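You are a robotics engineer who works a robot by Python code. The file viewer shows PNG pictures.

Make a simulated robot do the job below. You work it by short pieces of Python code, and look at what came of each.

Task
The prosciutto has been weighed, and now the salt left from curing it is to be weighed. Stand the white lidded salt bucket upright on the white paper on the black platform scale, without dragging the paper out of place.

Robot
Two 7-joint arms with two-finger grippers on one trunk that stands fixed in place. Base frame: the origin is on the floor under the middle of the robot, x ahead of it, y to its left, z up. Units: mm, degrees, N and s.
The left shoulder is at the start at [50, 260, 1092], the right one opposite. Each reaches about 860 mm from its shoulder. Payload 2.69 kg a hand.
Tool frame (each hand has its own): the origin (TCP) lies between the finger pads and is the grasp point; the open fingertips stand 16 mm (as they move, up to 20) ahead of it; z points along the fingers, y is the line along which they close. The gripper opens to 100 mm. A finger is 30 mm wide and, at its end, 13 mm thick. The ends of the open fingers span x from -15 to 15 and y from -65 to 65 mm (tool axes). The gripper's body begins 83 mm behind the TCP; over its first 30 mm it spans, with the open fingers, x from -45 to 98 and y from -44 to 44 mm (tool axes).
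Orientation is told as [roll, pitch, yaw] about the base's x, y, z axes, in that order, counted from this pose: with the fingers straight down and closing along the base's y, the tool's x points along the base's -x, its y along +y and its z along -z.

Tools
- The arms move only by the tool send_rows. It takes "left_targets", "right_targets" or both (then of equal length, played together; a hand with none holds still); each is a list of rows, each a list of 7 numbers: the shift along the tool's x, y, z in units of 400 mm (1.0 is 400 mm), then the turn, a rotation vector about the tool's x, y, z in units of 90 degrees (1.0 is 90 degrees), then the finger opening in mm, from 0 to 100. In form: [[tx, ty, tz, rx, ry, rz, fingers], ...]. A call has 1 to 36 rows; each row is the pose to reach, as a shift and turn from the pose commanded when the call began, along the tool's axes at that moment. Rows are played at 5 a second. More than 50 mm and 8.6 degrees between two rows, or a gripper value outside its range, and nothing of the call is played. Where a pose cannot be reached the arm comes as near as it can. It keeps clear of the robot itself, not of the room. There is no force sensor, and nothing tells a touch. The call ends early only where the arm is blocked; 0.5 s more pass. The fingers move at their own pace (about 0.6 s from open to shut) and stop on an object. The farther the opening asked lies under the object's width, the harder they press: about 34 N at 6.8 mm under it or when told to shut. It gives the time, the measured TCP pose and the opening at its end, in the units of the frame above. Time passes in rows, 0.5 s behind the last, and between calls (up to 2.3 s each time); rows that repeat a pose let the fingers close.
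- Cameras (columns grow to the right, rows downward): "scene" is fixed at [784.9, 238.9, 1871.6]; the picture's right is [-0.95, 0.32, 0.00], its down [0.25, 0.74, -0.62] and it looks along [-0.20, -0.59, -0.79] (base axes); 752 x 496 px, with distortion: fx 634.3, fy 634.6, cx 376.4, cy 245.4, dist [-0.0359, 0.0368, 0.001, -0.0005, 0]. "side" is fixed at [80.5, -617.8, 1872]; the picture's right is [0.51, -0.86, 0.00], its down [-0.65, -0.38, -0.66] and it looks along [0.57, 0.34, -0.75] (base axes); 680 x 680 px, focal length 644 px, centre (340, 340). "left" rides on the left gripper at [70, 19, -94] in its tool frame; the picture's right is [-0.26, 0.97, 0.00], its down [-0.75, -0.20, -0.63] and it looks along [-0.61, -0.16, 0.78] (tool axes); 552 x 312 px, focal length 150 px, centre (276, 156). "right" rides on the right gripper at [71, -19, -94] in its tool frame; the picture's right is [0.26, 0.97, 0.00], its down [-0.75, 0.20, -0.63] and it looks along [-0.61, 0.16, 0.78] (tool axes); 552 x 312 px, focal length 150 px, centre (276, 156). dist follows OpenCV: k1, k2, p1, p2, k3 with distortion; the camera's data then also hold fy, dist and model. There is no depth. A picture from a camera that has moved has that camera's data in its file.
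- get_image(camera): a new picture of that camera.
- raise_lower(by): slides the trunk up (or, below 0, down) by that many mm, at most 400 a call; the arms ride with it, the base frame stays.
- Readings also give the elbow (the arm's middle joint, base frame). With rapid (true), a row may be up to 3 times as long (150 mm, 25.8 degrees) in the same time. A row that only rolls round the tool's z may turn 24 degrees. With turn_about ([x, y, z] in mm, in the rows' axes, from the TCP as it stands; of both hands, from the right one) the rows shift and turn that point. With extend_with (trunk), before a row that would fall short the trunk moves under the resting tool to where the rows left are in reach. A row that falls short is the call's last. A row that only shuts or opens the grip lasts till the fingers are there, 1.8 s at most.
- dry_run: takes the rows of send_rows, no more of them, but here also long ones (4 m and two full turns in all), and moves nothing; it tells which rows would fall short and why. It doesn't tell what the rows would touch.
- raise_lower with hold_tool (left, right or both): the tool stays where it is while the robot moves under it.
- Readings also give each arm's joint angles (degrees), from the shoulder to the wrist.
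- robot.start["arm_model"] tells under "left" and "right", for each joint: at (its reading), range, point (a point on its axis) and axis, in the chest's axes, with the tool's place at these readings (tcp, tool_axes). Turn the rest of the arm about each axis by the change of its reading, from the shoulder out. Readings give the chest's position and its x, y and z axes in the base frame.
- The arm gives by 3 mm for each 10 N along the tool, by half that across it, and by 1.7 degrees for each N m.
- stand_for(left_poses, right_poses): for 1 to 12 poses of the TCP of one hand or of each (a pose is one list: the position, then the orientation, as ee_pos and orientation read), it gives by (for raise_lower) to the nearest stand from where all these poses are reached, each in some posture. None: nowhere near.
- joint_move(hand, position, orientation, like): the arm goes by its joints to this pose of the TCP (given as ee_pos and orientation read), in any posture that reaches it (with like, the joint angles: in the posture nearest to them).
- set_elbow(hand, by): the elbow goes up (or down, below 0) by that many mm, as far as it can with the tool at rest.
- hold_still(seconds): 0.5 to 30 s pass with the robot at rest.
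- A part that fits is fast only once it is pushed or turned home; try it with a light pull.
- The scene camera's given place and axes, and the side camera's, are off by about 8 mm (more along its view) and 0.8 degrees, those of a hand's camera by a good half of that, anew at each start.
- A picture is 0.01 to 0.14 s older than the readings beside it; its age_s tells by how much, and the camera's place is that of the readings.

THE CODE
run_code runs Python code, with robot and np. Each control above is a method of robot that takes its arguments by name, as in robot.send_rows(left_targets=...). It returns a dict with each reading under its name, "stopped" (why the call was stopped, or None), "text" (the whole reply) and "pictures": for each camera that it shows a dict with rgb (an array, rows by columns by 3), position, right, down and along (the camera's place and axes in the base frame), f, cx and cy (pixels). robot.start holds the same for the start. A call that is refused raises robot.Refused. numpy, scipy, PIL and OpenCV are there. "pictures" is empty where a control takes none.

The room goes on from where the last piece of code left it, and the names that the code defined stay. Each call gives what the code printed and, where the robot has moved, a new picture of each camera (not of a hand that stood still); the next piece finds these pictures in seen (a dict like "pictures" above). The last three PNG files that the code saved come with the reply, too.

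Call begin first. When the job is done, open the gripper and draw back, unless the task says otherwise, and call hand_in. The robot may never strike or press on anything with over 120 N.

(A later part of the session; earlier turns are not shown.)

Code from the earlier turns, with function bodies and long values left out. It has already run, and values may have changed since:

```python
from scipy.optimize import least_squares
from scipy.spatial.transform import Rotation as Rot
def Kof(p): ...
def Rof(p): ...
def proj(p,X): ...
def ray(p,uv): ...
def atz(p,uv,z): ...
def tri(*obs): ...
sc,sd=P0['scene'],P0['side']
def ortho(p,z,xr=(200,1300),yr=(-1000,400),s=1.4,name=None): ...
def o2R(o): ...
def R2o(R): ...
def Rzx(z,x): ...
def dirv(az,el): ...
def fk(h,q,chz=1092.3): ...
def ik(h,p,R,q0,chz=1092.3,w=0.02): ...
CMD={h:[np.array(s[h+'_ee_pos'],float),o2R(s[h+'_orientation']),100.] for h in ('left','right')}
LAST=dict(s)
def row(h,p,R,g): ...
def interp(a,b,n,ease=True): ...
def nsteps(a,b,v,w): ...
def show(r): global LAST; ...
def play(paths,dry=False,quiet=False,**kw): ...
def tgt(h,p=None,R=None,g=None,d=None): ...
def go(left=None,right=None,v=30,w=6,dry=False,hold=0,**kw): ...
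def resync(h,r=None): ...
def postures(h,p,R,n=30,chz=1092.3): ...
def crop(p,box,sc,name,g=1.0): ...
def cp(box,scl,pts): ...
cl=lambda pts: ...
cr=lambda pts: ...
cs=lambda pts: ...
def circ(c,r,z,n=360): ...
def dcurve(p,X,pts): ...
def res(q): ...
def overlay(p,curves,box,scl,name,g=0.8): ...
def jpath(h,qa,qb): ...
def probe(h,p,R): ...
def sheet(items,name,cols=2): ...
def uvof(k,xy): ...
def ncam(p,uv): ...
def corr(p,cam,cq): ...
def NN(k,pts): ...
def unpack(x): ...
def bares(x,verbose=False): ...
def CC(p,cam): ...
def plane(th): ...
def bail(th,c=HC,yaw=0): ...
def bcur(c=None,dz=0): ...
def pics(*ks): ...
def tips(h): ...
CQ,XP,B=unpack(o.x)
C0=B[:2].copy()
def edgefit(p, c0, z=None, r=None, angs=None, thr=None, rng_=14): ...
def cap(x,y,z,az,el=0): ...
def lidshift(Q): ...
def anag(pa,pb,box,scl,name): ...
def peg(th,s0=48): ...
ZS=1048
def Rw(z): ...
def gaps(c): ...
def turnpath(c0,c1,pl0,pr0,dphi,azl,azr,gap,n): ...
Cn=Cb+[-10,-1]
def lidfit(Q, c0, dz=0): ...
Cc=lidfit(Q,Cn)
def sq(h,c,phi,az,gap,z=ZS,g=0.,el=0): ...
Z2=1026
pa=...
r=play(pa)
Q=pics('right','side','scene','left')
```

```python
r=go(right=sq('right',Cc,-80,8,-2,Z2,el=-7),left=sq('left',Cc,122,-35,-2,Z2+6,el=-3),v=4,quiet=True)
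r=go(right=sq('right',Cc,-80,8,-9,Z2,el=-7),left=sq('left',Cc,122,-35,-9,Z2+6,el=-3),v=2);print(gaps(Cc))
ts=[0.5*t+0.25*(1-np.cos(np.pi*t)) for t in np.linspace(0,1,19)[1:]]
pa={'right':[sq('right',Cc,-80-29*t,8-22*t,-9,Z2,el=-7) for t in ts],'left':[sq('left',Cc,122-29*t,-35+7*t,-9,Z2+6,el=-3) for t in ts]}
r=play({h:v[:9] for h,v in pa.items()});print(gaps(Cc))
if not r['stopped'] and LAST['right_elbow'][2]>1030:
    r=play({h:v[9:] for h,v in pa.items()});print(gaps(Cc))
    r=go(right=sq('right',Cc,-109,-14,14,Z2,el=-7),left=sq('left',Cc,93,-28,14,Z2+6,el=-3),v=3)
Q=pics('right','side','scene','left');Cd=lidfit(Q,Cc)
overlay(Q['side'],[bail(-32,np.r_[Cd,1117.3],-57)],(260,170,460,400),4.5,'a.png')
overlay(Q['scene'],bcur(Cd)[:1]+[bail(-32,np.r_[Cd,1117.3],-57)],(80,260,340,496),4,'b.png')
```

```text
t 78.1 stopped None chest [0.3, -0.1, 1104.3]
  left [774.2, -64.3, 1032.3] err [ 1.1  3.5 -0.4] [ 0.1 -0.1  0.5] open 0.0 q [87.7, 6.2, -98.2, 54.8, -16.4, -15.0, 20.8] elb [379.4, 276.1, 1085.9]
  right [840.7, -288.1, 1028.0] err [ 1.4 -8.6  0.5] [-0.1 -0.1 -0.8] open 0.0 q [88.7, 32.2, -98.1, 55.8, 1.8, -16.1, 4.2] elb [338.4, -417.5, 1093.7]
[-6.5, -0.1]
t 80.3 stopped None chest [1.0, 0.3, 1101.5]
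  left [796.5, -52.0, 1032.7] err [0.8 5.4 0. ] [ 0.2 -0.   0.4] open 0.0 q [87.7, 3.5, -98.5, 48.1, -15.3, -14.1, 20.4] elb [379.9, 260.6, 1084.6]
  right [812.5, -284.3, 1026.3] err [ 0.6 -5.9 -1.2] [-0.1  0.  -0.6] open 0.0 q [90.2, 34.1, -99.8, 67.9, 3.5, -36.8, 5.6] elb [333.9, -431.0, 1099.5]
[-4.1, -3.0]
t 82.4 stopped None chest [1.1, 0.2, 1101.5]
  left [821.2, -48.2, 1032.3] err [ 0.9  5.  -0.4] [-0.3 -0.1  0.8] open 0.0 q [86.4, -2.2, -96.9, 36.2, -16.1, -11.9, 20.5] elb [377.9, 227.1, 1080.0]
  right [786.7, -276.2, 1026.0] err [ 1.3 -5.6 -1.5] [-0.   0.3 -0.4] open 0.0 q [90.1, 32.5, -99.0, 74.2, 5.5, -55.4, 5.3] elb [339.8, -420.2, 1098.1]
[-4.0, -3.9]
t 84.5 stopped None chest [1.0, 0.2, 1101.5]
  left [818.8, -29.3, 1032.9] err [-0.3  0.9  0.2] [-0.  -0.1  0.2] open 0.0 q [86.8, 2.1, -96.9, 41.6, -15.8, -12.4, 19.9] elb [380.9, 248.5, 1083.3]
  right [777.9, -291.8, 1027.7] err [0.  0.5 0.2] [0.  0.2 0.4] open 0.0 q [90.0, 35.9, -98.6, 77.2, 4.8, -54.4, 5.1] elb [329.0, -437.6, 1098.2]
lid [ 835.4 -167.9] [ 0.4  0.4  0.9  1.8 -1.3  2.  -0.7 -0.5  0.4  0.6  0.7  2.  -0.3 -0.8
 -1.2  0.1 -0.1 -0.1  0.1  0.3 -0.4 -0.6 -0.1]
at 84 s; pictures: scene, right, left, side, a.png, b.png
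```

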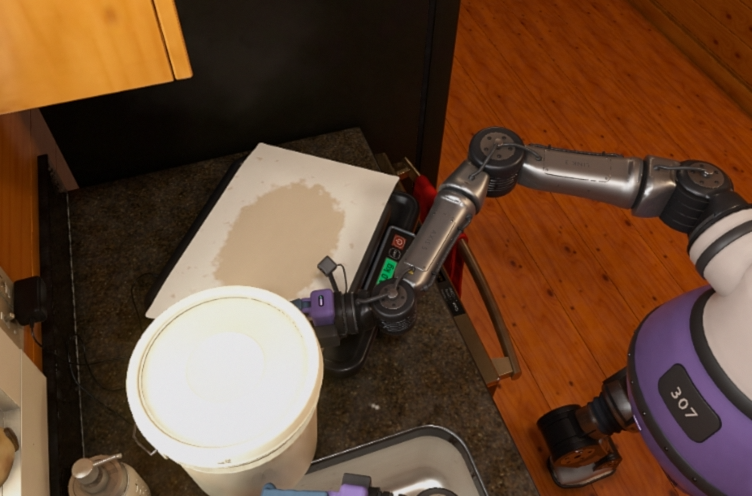

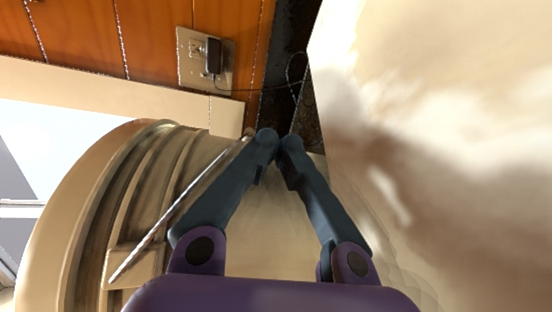

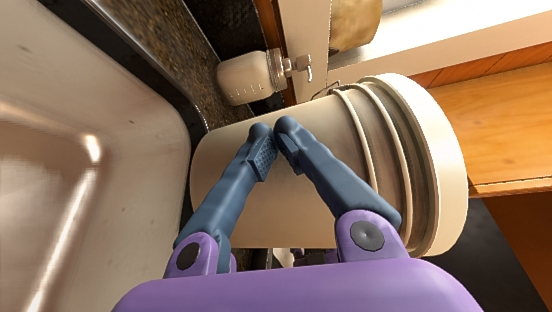

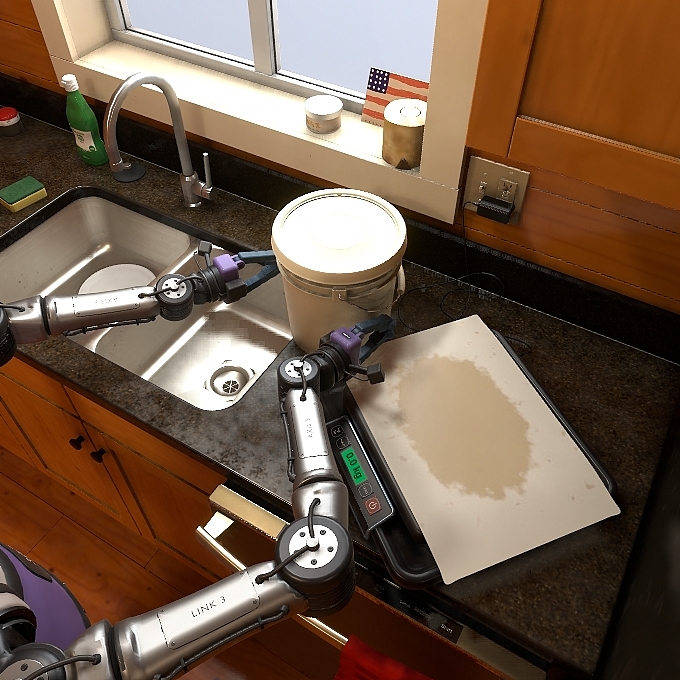

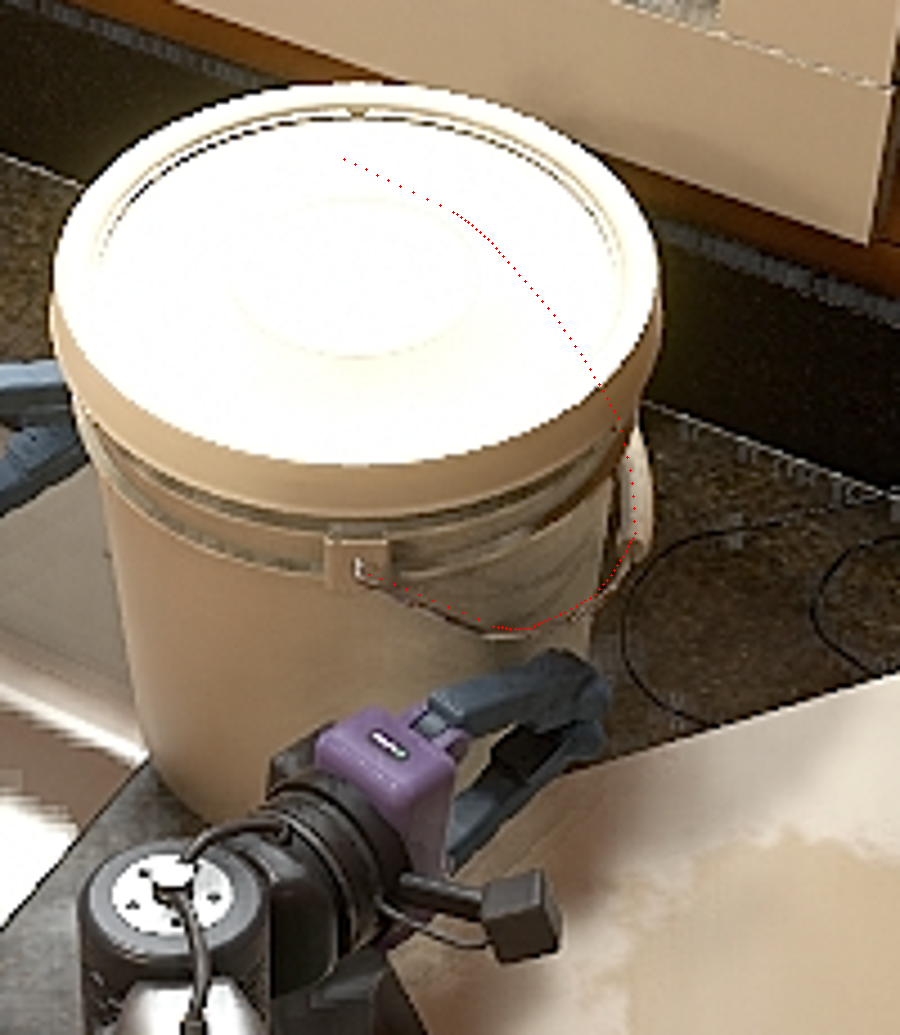

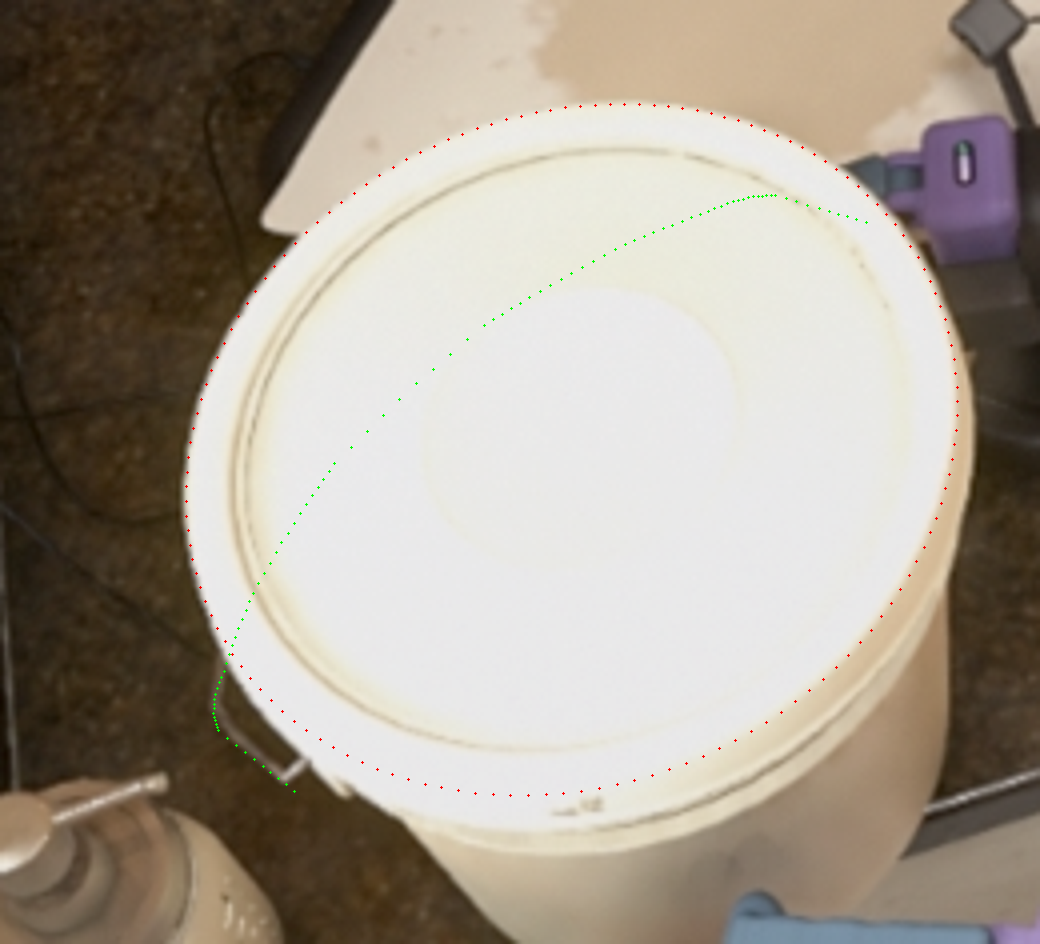

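```python
PSI=-59.;HCd=np.r_[Cd,1117.3]
def frame(th,psi=None):
    psi=PSI if psi is None else psi
    u=dirv(psi,0);v=dirv(psi-90,0);t=np.radians(th);Z=np.array([0,0,1.])
    return u*np.cos(t)+Z*np.sin(t),v,-u*np.sin(t)+Z*np.cos(t)
def fork(th,s0,l0,beta,g,alpha=0,n0=0,zt=12,hc=None,psi=None):
    sdir,v,n=frame(th,psi);b=np.radians(beta)
    sd2,_,_=frame(th+alpha,psi)
    R=Rzx(-v*np.cos(b)-sd2*np.sin(b),sd2*np.cos(b)-v*np.sin(b))
    P=(HCd if hc is None else hc)+sdir*s0+v*l0+n*n0
    return [P-R@[0,0,zt],R,float(g)]
q=np.array(LAST['right_joint angles'])
plan=[(fork(t,72,116,12,10),1101) for t in (-32,0,30,60,90)]+[(fork(90,100,85,25,20,zt=6),1200),(fork(90,137,0,30,28,zt=0),1262),(fork(90,137,0,45,28,30,zt=0),1262),(fork(90,137,0,50,28,60,zt=0),1262),(fork(90,137,0,50,28,80,zt=0),1262)]
last=fork(90,137,0,50,28,60,zt=0)
plan+=[([last[0]+d,Rot.from_euler('z',yw,degrees=True).as_matrix()@last[1],0],1262) for d,yw in (([0,0,70],0),([-70,-160,70],0),([-137,-325,70],0),([-137,-325,52],0),([-137,-325,52],25))]
for x,chz in plan:
    q,e=ik('right',x[0],x[1],q,chz);print(x[0].round(),x[1][:,2].round(2),q.round(),round(e,1),fk('right',q,chz)[2][3].round())
```

```text
[ 758. -288. 1078.] [0.75 0.65 0.11] [ 83.  46. -86.  61.  16.  28.  13.] 0.0 [ 291. -483. 1073.]
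[ 764. -298. 1117.] [ 0.73  0.68 -0.  ] [ 93.  45. -92.  56.   0.  32.   2.] 0.0 [ 296. -479. 1112.]
[ 759. -289. 1155.] [ 0.75  0.66 -0.1 ] [102.  45. -98.  59. -14.  30.  -9.] 0.0 [ 292. -479. 1148.]
[ 745. -266. 1182.] [ 0.78  0.59 -0.18] [ 111.   45. -106.   68.  -29.   23.  -17.] 0.0 [ 279. -481. 1186.]
[ 726. -234. 1192.] [ 0.84  0.5  -0.21] [ 126.   42. -125.   79.  -43.   10.  -20.] 0.0 [ 262. -470. 1241.]
[ 758. -214. 1220.] [ 0.78  0.47 -0.42] [ 120.   33. -127.   68.  -42.   19.  -19.] 0.0 [ 301. -427. 1333.]
[ 835. -168. 1254.] [ 0.74  0.45 -0.5 ] [ 105.   12. -117.   27.  -35.   37.  -32.] 0.0 [ 367. -311. 1335.]
[ 835. -168. 1254.] [ 0.79  0.06 -0.61] [ 111.    2. -139.   28.  -53.   39.  -20.] 0.0 [ 363. -257. 1366.]
[ 835. -168. 1254.] [ 0.89 -0.24 -0.38] [ 114.   -2. -147.   41.  -98.   38.   10.] 0.0 [ 357. -235. 1380.]
[ 835. -168. 1254.] [ 0.94 -0.32 -0.13] [ 111.   -3. -147.   46. -129.   45.   25.] 0.0 [ 362. -232. 1366.]
[ 835. -168. 1324.] [ 0.89 -0.24 -0.38] [ 113.   -0. -127.   33. -104.   46.   -6.] 0.0 [ 358. -244. 1379.]
[ 765. -328. 1324.] [ 0.89 -0.24 -0.38] [ 127.   30. -132.   71. -117.   43.    6.] 0.0 [ 291. -410. 1429.]
[ 698. -493. 1324.] [ 0.89 -0.24 -0.38] [ 137.   53. -137.   81. -116.   36.  -10.] 0.0 [ 203. -515. 1404.]
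[ 698. -493. 1306.] [ 0.89 -0.24 -0.38] [ 135.   54. -137.   82. -120.   36.   -6.] 0.0 [ 204. -518. 1398.]
[ 698. -493. 1306.] [ 0.91  0.16 -0.38] [ 119.   64. -111.   72.  -75.   31.  -75.] 0.0 [ 196. -547. 1334.]
at 84 s; pictures: none, as the robot has not moved
```

```python
r=go(right=tgt('right',d=[-15,-30,5]),left=tgt('left',d=[-30,40,10]),v=12,quiet=True)
r=go(right=fork(-32,78,150,12,36),left=tgt('left',[720,110,1190],Rzx(dirv(-20,-5),dirv(70,0)),100),v=18,w=5)
Q=pics('right','side','scene','left')
prof=np.array([(0,124.7),(20,124.9),(40,125.2),(58,125.5),(64,121.7),(72,116),(82,108),(95,97),(107,84),(119,65),(128,47),(133,33),(136,15),(137,0)])
overlay(Q['right'],bcur(Cd)+[bail(-32,HCd,PSI)],(140,40,420,300),3.8,'a.png')
overlay(Q['side'],[bail(-32,HCd,PSI)],(300,230,440,380),6.5,'b.png')
```

```text
t 89.0 stopped None chest [0.1, 0.2, 1110.3]
  left [718.9, 108.6, 1188.8] err [-1.1 -1.4 -1.2] [ 0.3 -0.3 -0.1] open 99.6 q [119.7, 30.2, -116.9, 88.6, 19.7, -30.2, 9.8] elb [311.7, 407.3, 1250.4]
  right [731.3, -309.3, 1074.7] err [-0.6  0.4  0.1] [-0.1  0.1  0.1] open 36.1 q [73.7, 51.4, -72.6, 67.5, 1.9, 27.3, 20.0] elb [262.6, -507.8, 1054.6]
at 89 s; pictures: scene, right, left, side, a.png, b.png
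```

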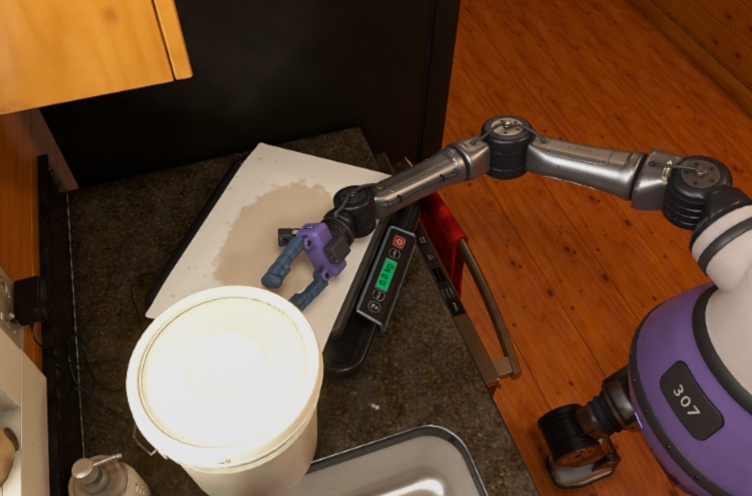

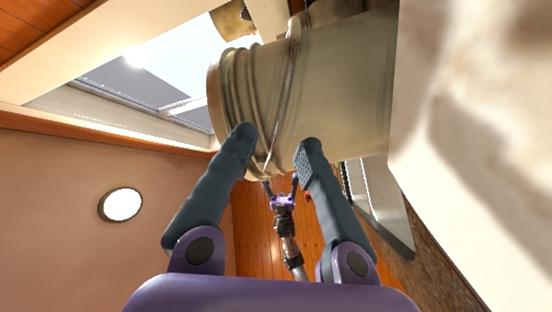

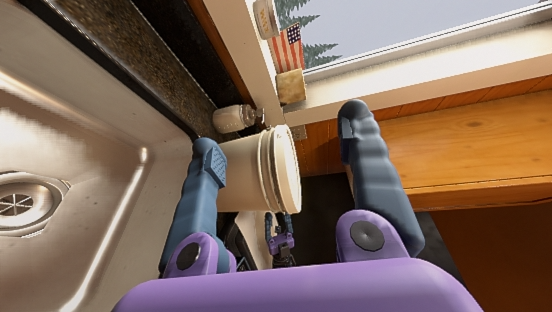

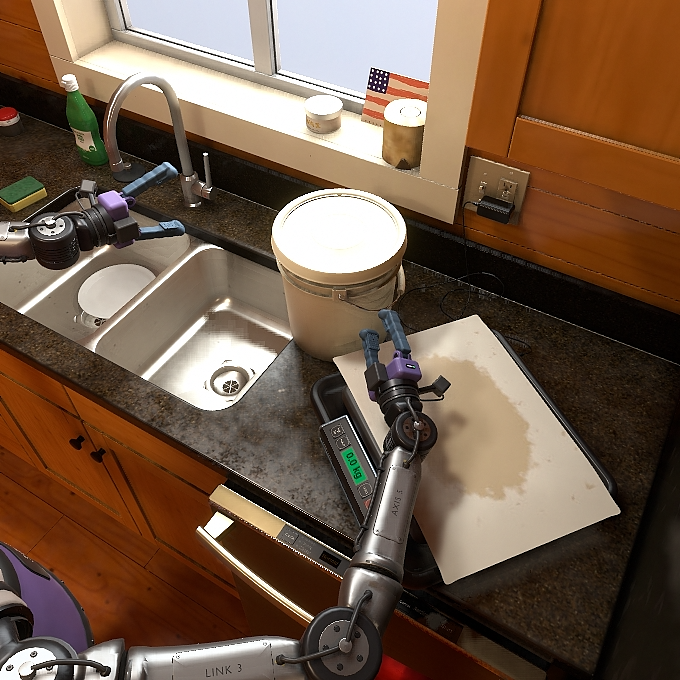

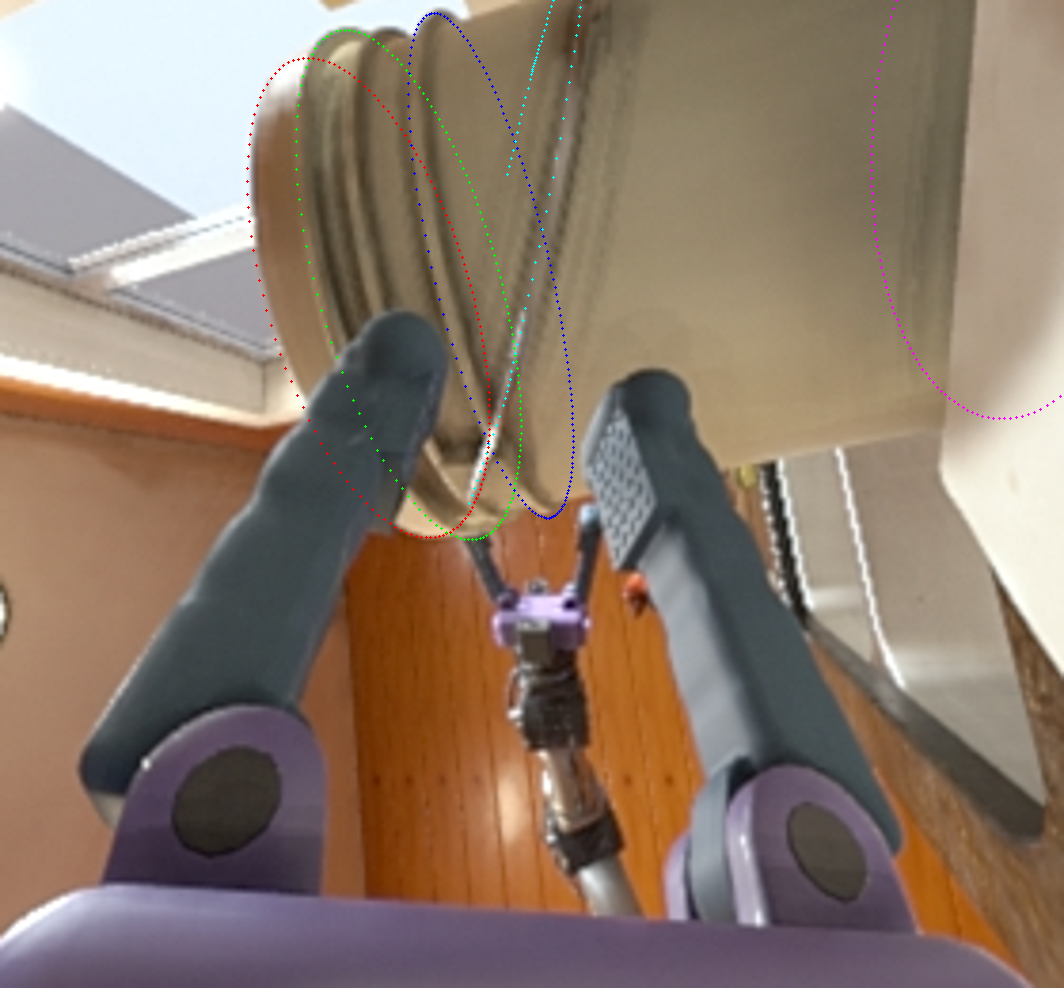

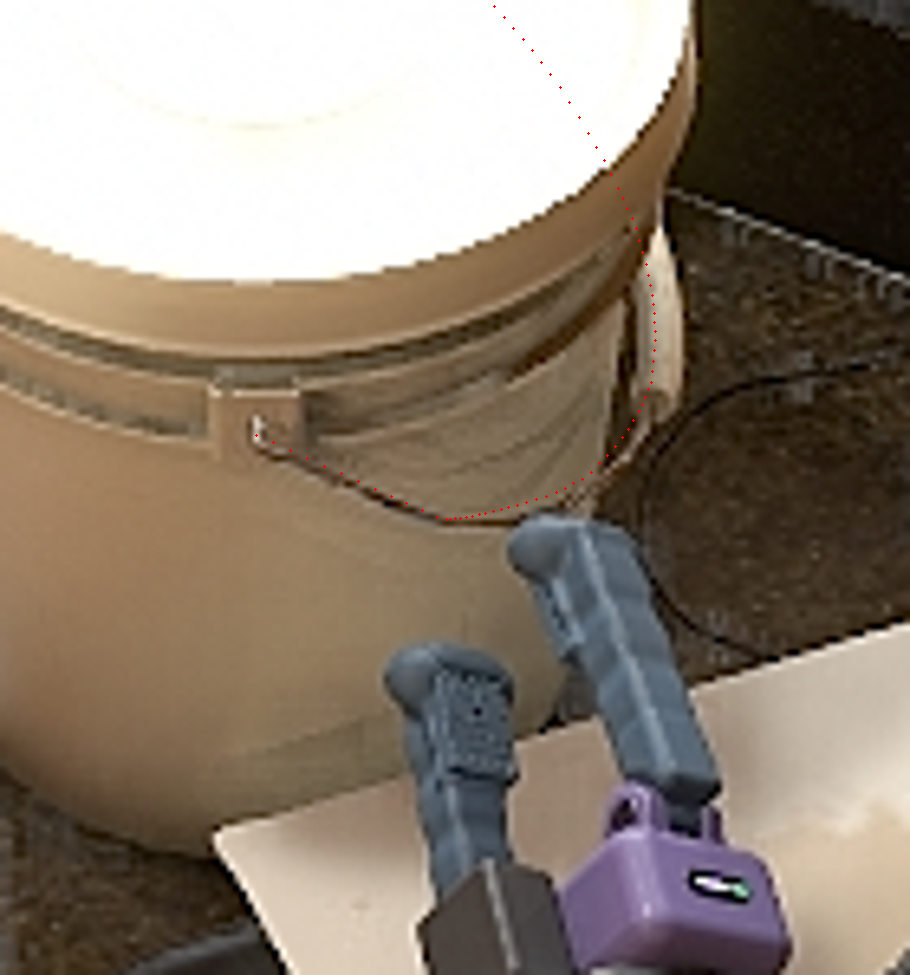

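```python
BP=np.array([(0,913.4),(99.1,913.4),(108.2,1101.5),(114.6,1101.5),(114.6,1106.5),(108.5,1106.5),(109.5,1124.5),(115,1124.5),(115,1129.5),(110,1129.5),(110,1141),(120,1141),(116.8,1163.5),(0,1163.5)])
def dbucket(X,c):
    q=np.stack([np.linalg.norm(X[:,:2]-c,axis=1),X[:,2]],1);best=np.full(len(q),1e9)
    for a,b in zip(BP[:-1],BP[1:]):
        d=b-a;t=np.clip((q-a)@d/(d@d),0,1);best=np.minimum(best,np.linalg.norm(q-a-t[:,None]*d,axis=1))
    return best
def ridge(x):
    y=x[2]/2+7.5;z=-72+np.sqrt(86.5**2-(y-27)**2)
    return np.array([x[0]+x[1]@[a,sg*y,z] for sg in (-1,1) for a in (-8.5,0,8.5)])
for beta,s0,l0 in ((12,72,116),(20,72,114),(25,74,112),(25,70,115),(30,76,110)):
    cl=[round(float(dbucket(ridge(fork(t,s0,l0,beta,10)),Cd).min()-6.5),1) for t in range(-30,70,10)]
    x=fork(0,s0,l0,beta,10);W=(bail(0,HCd,PSI)-x[0])@x[1];W=W[(np.abs(W[:,0])<12)&(W[:,2]<40)]
    print(beta,s0,l0,cl,'wire in tool (x,z):',W[:,[0,2]].round(0).tolist()[::2])
```

```text
12 72 116 [11.2, 11.8, 11.7, 10.4, 4.7, 3.8, 2.4, 1.3, 2.7, 1.2] wire in tool (x,z): [[9.0, 16.0], [3.0, 13.0], [-2.0, 11.0], [-7.0, 9.0], [-11.0, 7.0]]
20 72 114 [10.6, 11.2, 11.1, 9.9, 4.0, 3.1, 1.7, 0.7, 2.1, 0.5] wire in tool (x,z): [[9.0, 13.0], [2.0, 11.0], [-3.0, 9.0], [-8.0, 8.0]]
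25 74 112 [10.8, 11.0, 11.2, 9.9, 3.9, 3.0, 1.4, 1.2, 1.5, 0.8] wire in tool (x,z): [[10.0, 12.0], [3.0, 11.0], [-4.0, 9.0], [-9.0, 8.0]]
25 70 115 [11.2, 11.9, 11.7, 10.4, 4.8, 3.9, 2.5, 1.2, 2.6, 1.4] wire in tool (x,z): [[11.0, 13.0], [5.0, 11.0], [-1.0, 10.0], [-6.0, 9.0], [-11.0, 8.0]]
30 76 110 [10.4, 11.0, 11.3, 9.9, 3.9, 2.9, 0.9, 2.0, 1.0, 1.6] wire in tool (x,z): [[11.0, 12.0], [3.0, 10.0], [-3.0, 9.0], [-9.0, 9.0]]
at 89 s; pictures: none, as the robot has not moved
```

```python
r=go(right=fork(-32,76,135,25,24),v=8,w=4,quiet=True)
r=go(right=fork(-32,70,112,25,24),v=4,quiet=True)
r=play({'right':[fork(-32,70,112,25,9)]*2},quiet=True)
Qa=pics('right')
r=play({'right':[fork(t,70,112,25,9) for t in np.linspace(-32,5,13)[1:]]})
Q=pics('right','side','scene');lidfit(Q,Cd)
overlay(Qa['right'],[bail(-32,HCd,PSI)],(210,70,350,230),6,'a.png')
overlay(Q['right'],[bail(5,HCd,PSI)],(210,70,350,230),6,'b.png')
overlay(Q['side'],[bail(5,HCd,PSI)],(300,200,440,350),6.5,'c.png')
```

```text
t 95.4 stopped None chest [0.3, 0.1, 1110.3]
  left [719.2, 108.2, 1188.4] err [-0.8 -1.8 -1.6] [ 0.3 -0.3 -0.1] open 99.6 q [119.6, 30.2, -116.8, 88.5, 19.7, -30.2, 9.7] elb [311.7, 407.3, 1250.4]
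  right [769.4, -294.9, 1123.5] err [ 0.8  0.4 -0.3] [-0.1 -0.3  0.2] open 9.8 q [88.6, 33.1, -77.7, 29.8, -15.6, 60.3, 1.9] elb [337.5, -423.7, 1107.7]
lid [ 835.2 -168.3] [ 0.6  0.7  0.1  0.7 -2.6  0.6 -1.7 -0.2 -0.4  0.7 -0.2  0.4 -0.1 -0.3
  0.1 -0.1 -0.6  0.5 -0.5 -2.8 -0.4 -0.1 -0.2]
at 95 s; pictures: scene, right, side, a.png, b.png, c.png
```

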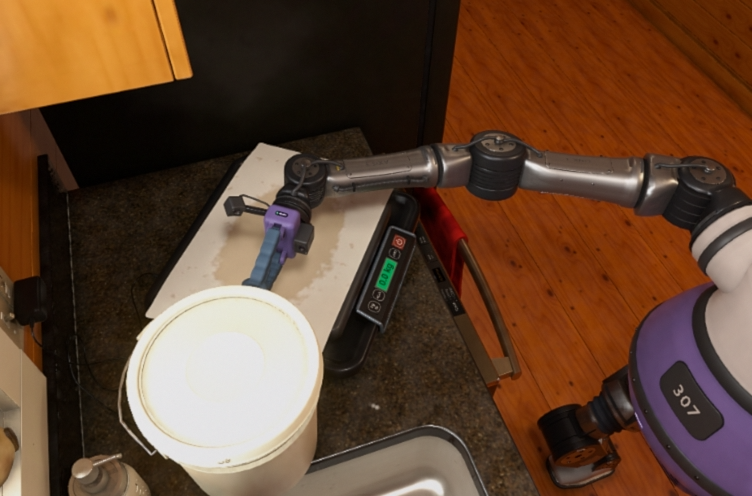

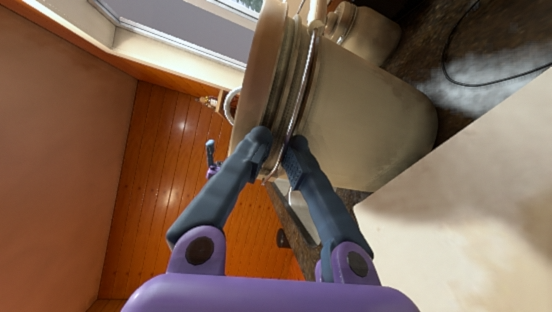

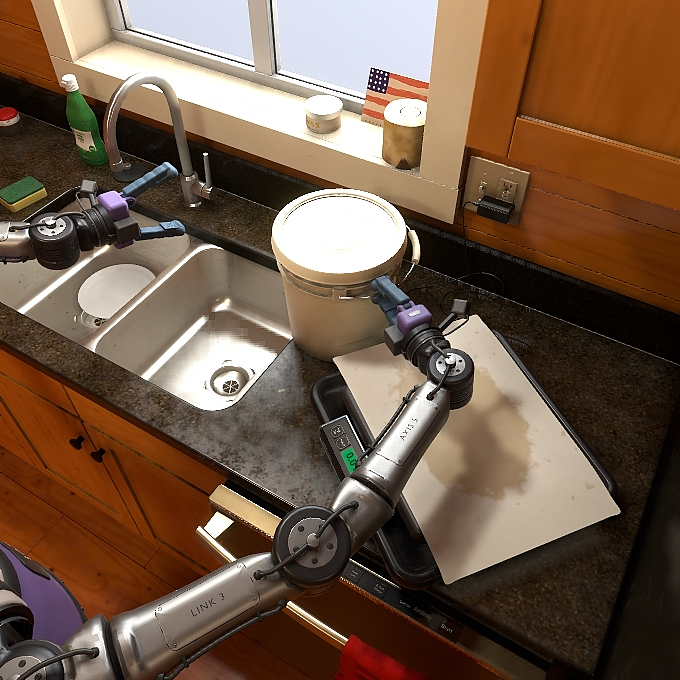

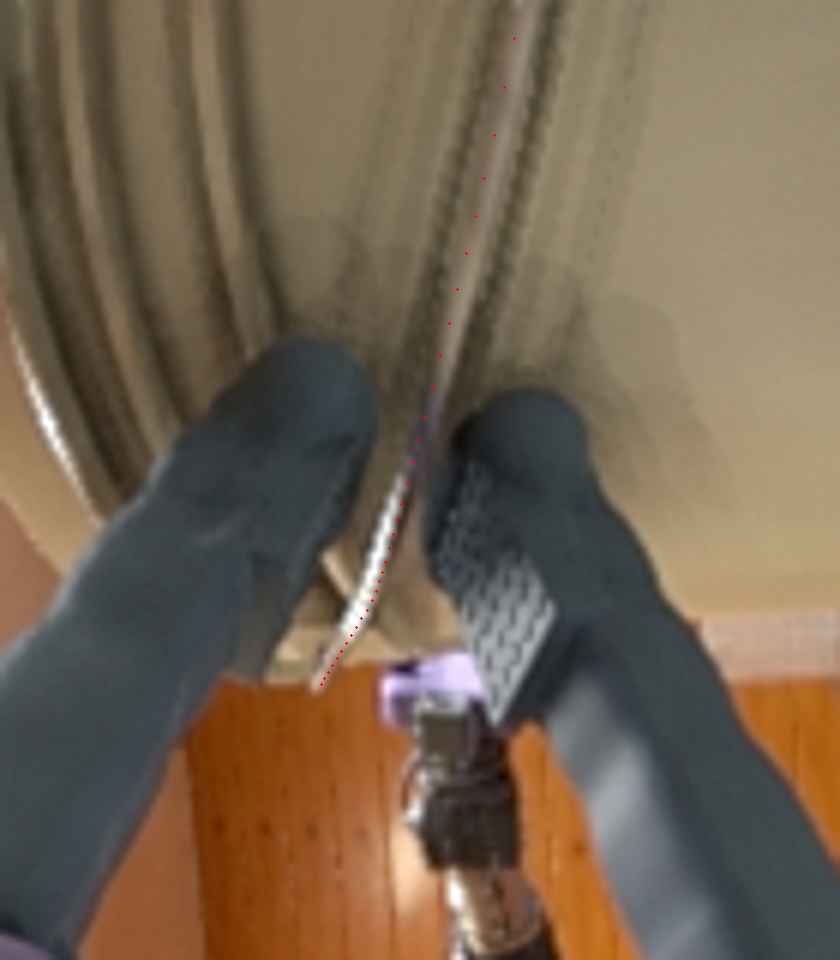

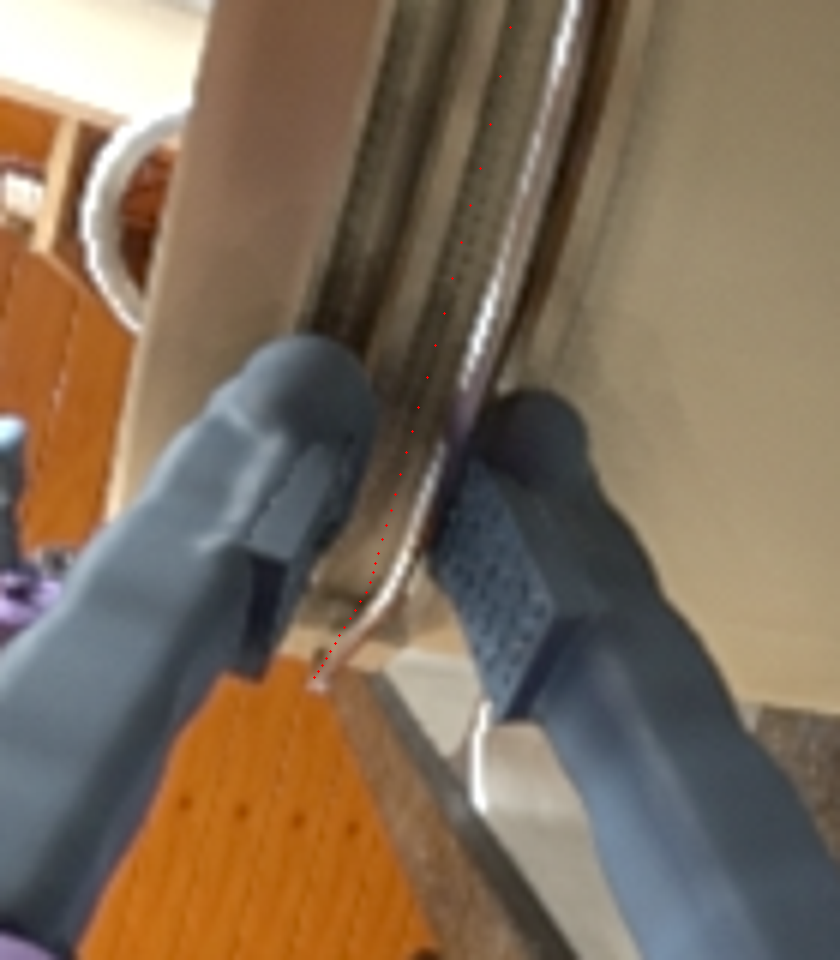

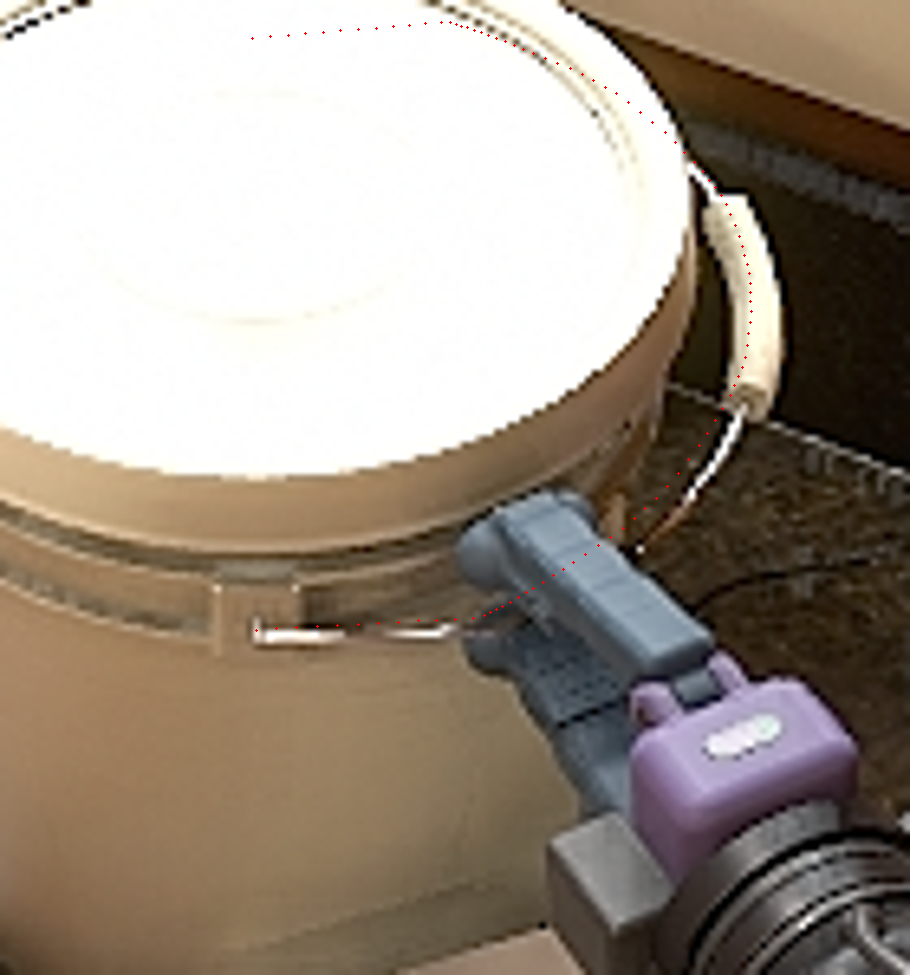

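```python
r=play({'right':[fork(t,70,112,25,9) for t in np.linspace(5,25,9)[1:]]})
Q=pics('right','side','scene');c=lidfit(Q,Cd)
overlay(Q['side'],[bail(21,HCd,PSI)],(300,180,440,330),6,'a.png')
if np.linalg.norm(c-Cd)<3.5:
    r=play({'right':[fork(t,70,112,25,9) for t in np.linspace(25,50,10)[1:]]})
    Q=pics('right','side','scene');c=lidfit(Q,Cd)
    overlay(Q['right'],[bail(46,HCd,PSI)],(210,70,350,230),6,'b.png')
    overlay(Q['side'],[bail(46,HCd,PSI)],(300,160,440,310),6.5,'c.png')
```

```text
t 97.4 stopped None chest [0.3, 0.1, 1110.3]
  left [719.3, 108.3, 1188.4] err [-0.7 -1.7 -1.6] [ 0.3 -0.3 -0.1] open 99.6 q [119.6, 30.2, -116.8, 88.5, 19.7, -30.2, 9.7] elb [311.7, 407.3, 1250.4]
  right [766.3, -289.1, 1148.7] err [ 1.2  0.4 -0.3] [-0.1  0.1  0. ] open 9.8 q [94.5, 35.1, -82.1, 35.6, -25.1, 56.9, -4.8] elb [329.2, -436.2, 1137.6]
lid [ 835.2 -168.4] [ 0.6 -6.3  0.   0.4  0.8  1.8 -1.5 -0.3 -0.5  0.2 -0.2  0.2 -0.   0.8
 -0.3 -0.3 -0.5  0.5 -0.7 -0.1 -0.4 -0.3 -0.2]
t 99.5 stopped None chest [0.2, 0.1, 1110.3]
  left [719.4, 108.3, 1188.7] err [-0.6 -1.7 -1.3] [ 0.3 -0.3 -0.1] open 99.6 q [120.7, 29.6, -118.5, 88.5, 19.0, -29.8, 11.8] elb [309.8, 409.3, 1254.9]
  right [755.1, -272.0, 1175.0] err [0.2 0.6 0.2] [ 0. -0. -0.] open 9.8 q [102.0, 38.5, -88.5, 48.0, -38.6, 49.1, -9.5] elb [311.7, -450.2, 1170.0]
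lid [ 833.7 -166.8] [-11.5   0.1   0.3  -0.3   0.9   1.9  -1.1   0.2   0.1   1.4   0.6   0.6
 -10.6   2.1  -0.4  -0.2   0.5  -0.1  -0.3   0.5 -13.3 -11.9   0.3]
at 100 s; pictures: scene, right, side, a.png, b.png, c.png
```

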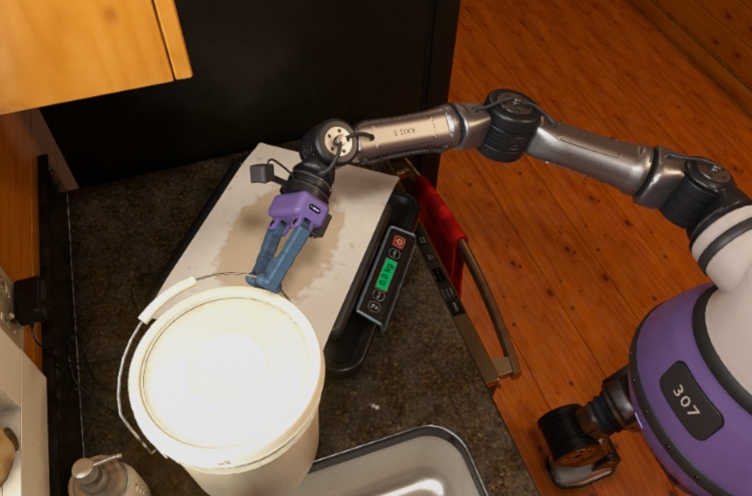

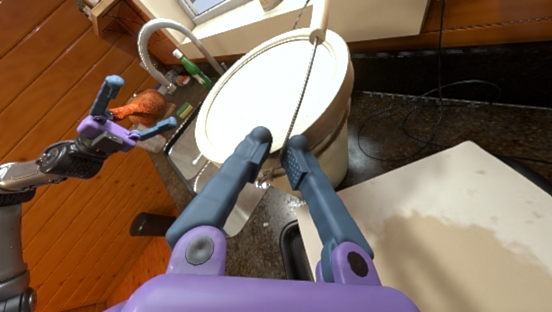

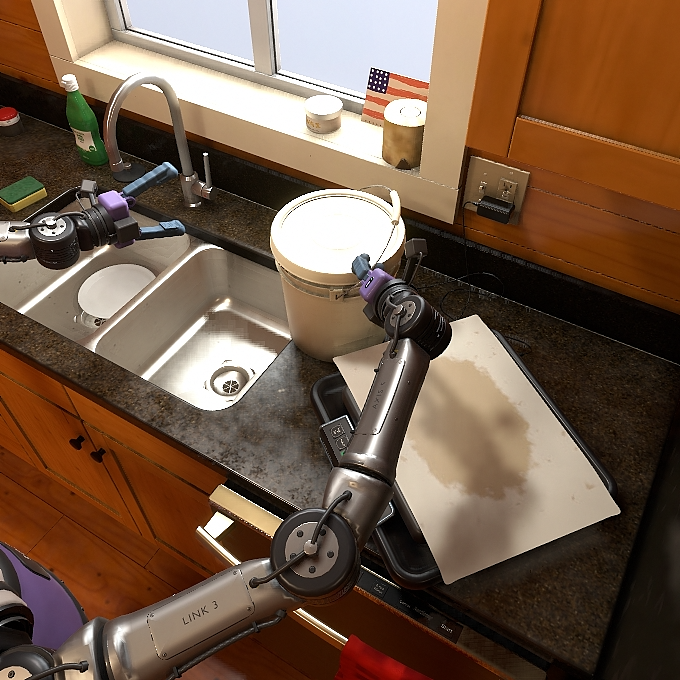

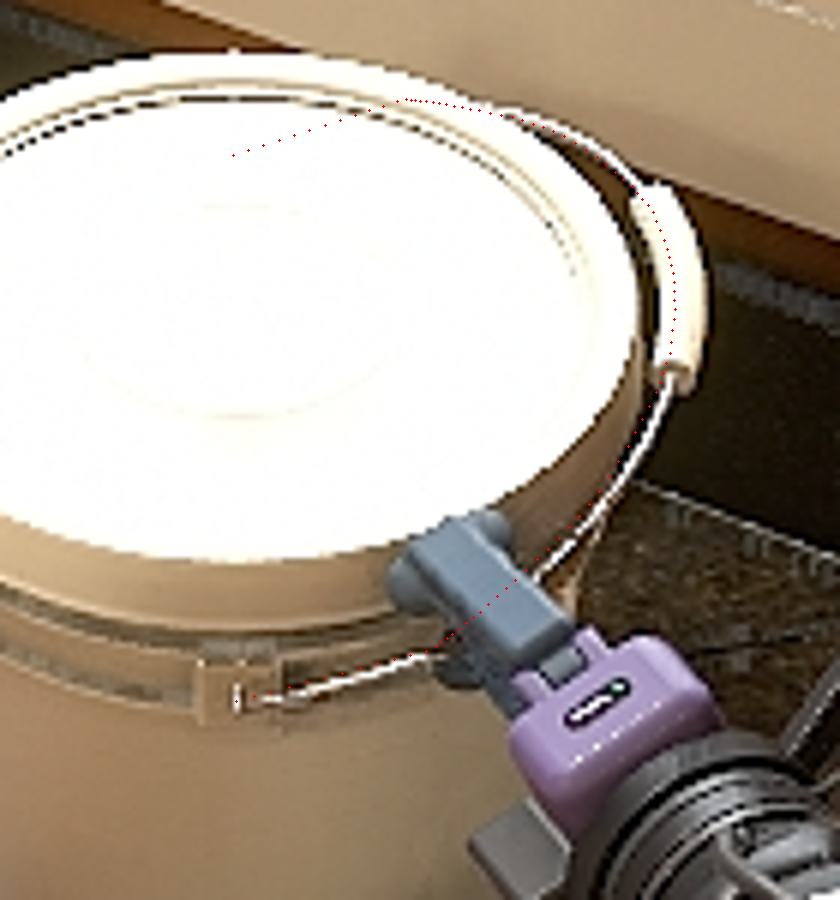

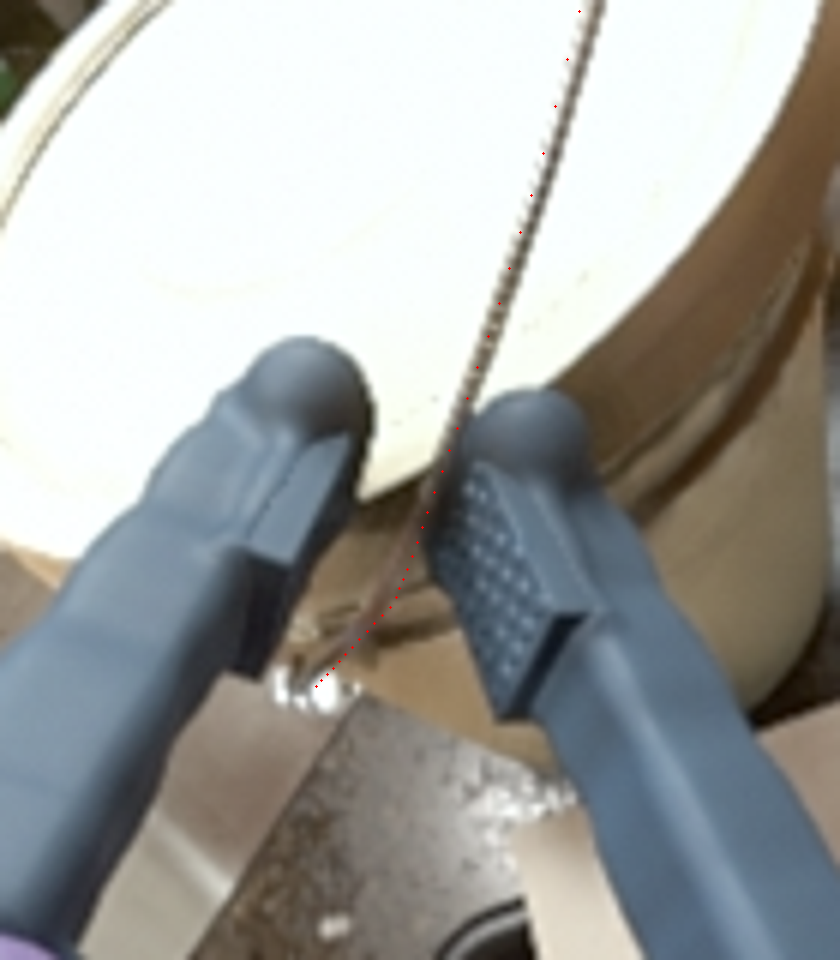

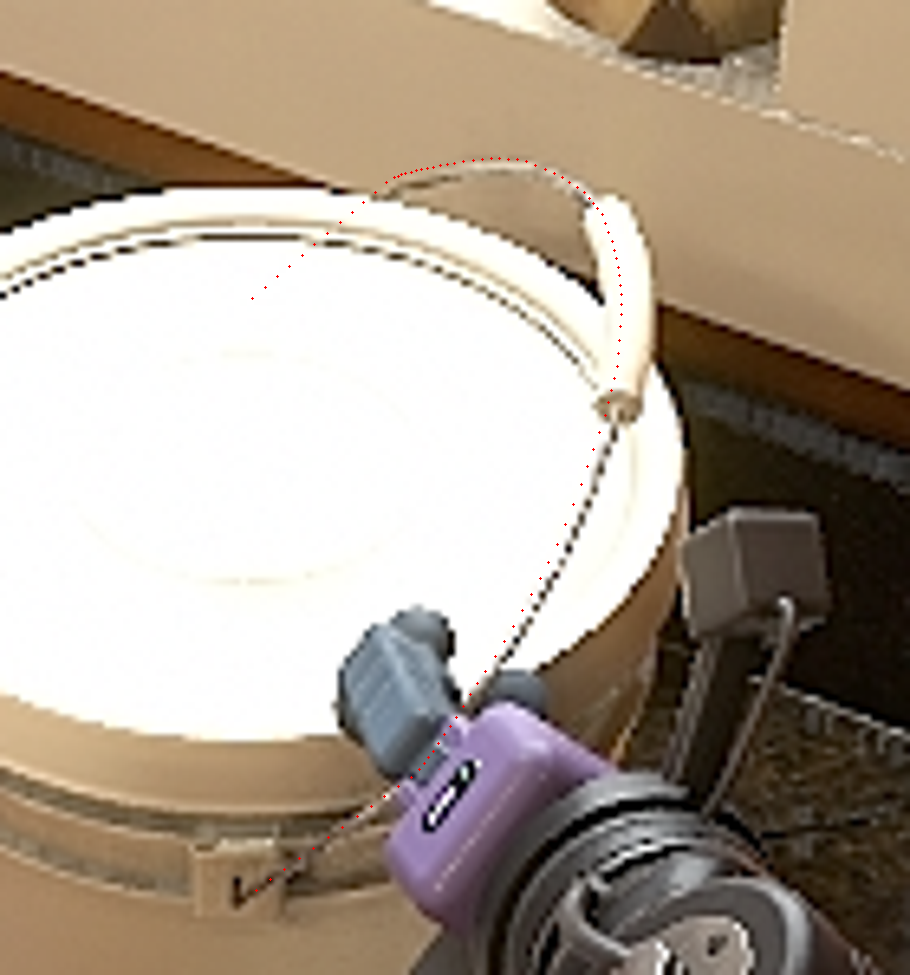

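```python
def chain(ws,v=4,w=3):
    cur=CMD['right'];out=[]
    for x in ws:
        out+=interp(cur,x,nsteps(cur,x,v,w),False);cur=x
    return out
ws=[fork(56,70,112,25,9),fork(62,72,111,25,9),fork(68,76,105,25,9),fork(74,80,97,25,9),fork(80,84,88,25,9)]
r=play({'right':chain(ws)})
Q=pics('right','side','scene','left');c=lidfit(Q,Cd)
overlay(Q['right'],[bail(77,HCd,PSI)],(190,0,370,230),4.5,'b.png')
overlay(Q['scene'],[bail(77,HCd,PSI)],(100,220,360,490),4,'c.png')
```

```text
t 103.2 stopped None chest [0.2, 0.2, 1110.3]
  left [719.4, 108.5, 1188.8] err [-0.6 -1.5 -1.2] [ 0.3 -0.3 -0.1] open 99.6 q [120.7, 29.6, -118.5, 88.5, 19.0, -29.8, 11.7] elb [309.8, 409.3, 1254.9]
  right [758.7, -230.5, 1205.0] err [ 0.1  1.6 -0. ] [ 0.2 -0.3  0.2] open 9.8 q [111.5, 35.8, -98.0, 57.3, -57.8, 40.1, -10.5] elb [311.2, -433.8, 1209.5]
lid [ 833.5 -166.7] [  1.   -0.1   0.1  -0.7   0.7   1.8  -1.1   0.2   0.2   0.6   0.7 -10.2
  12.2 -13.4  -4.  -11.6  14.   10.9   0.    0.3   0.   -0.6   0.4]
at 103 s; pictures: scene, right, side, b.png, c.png
```

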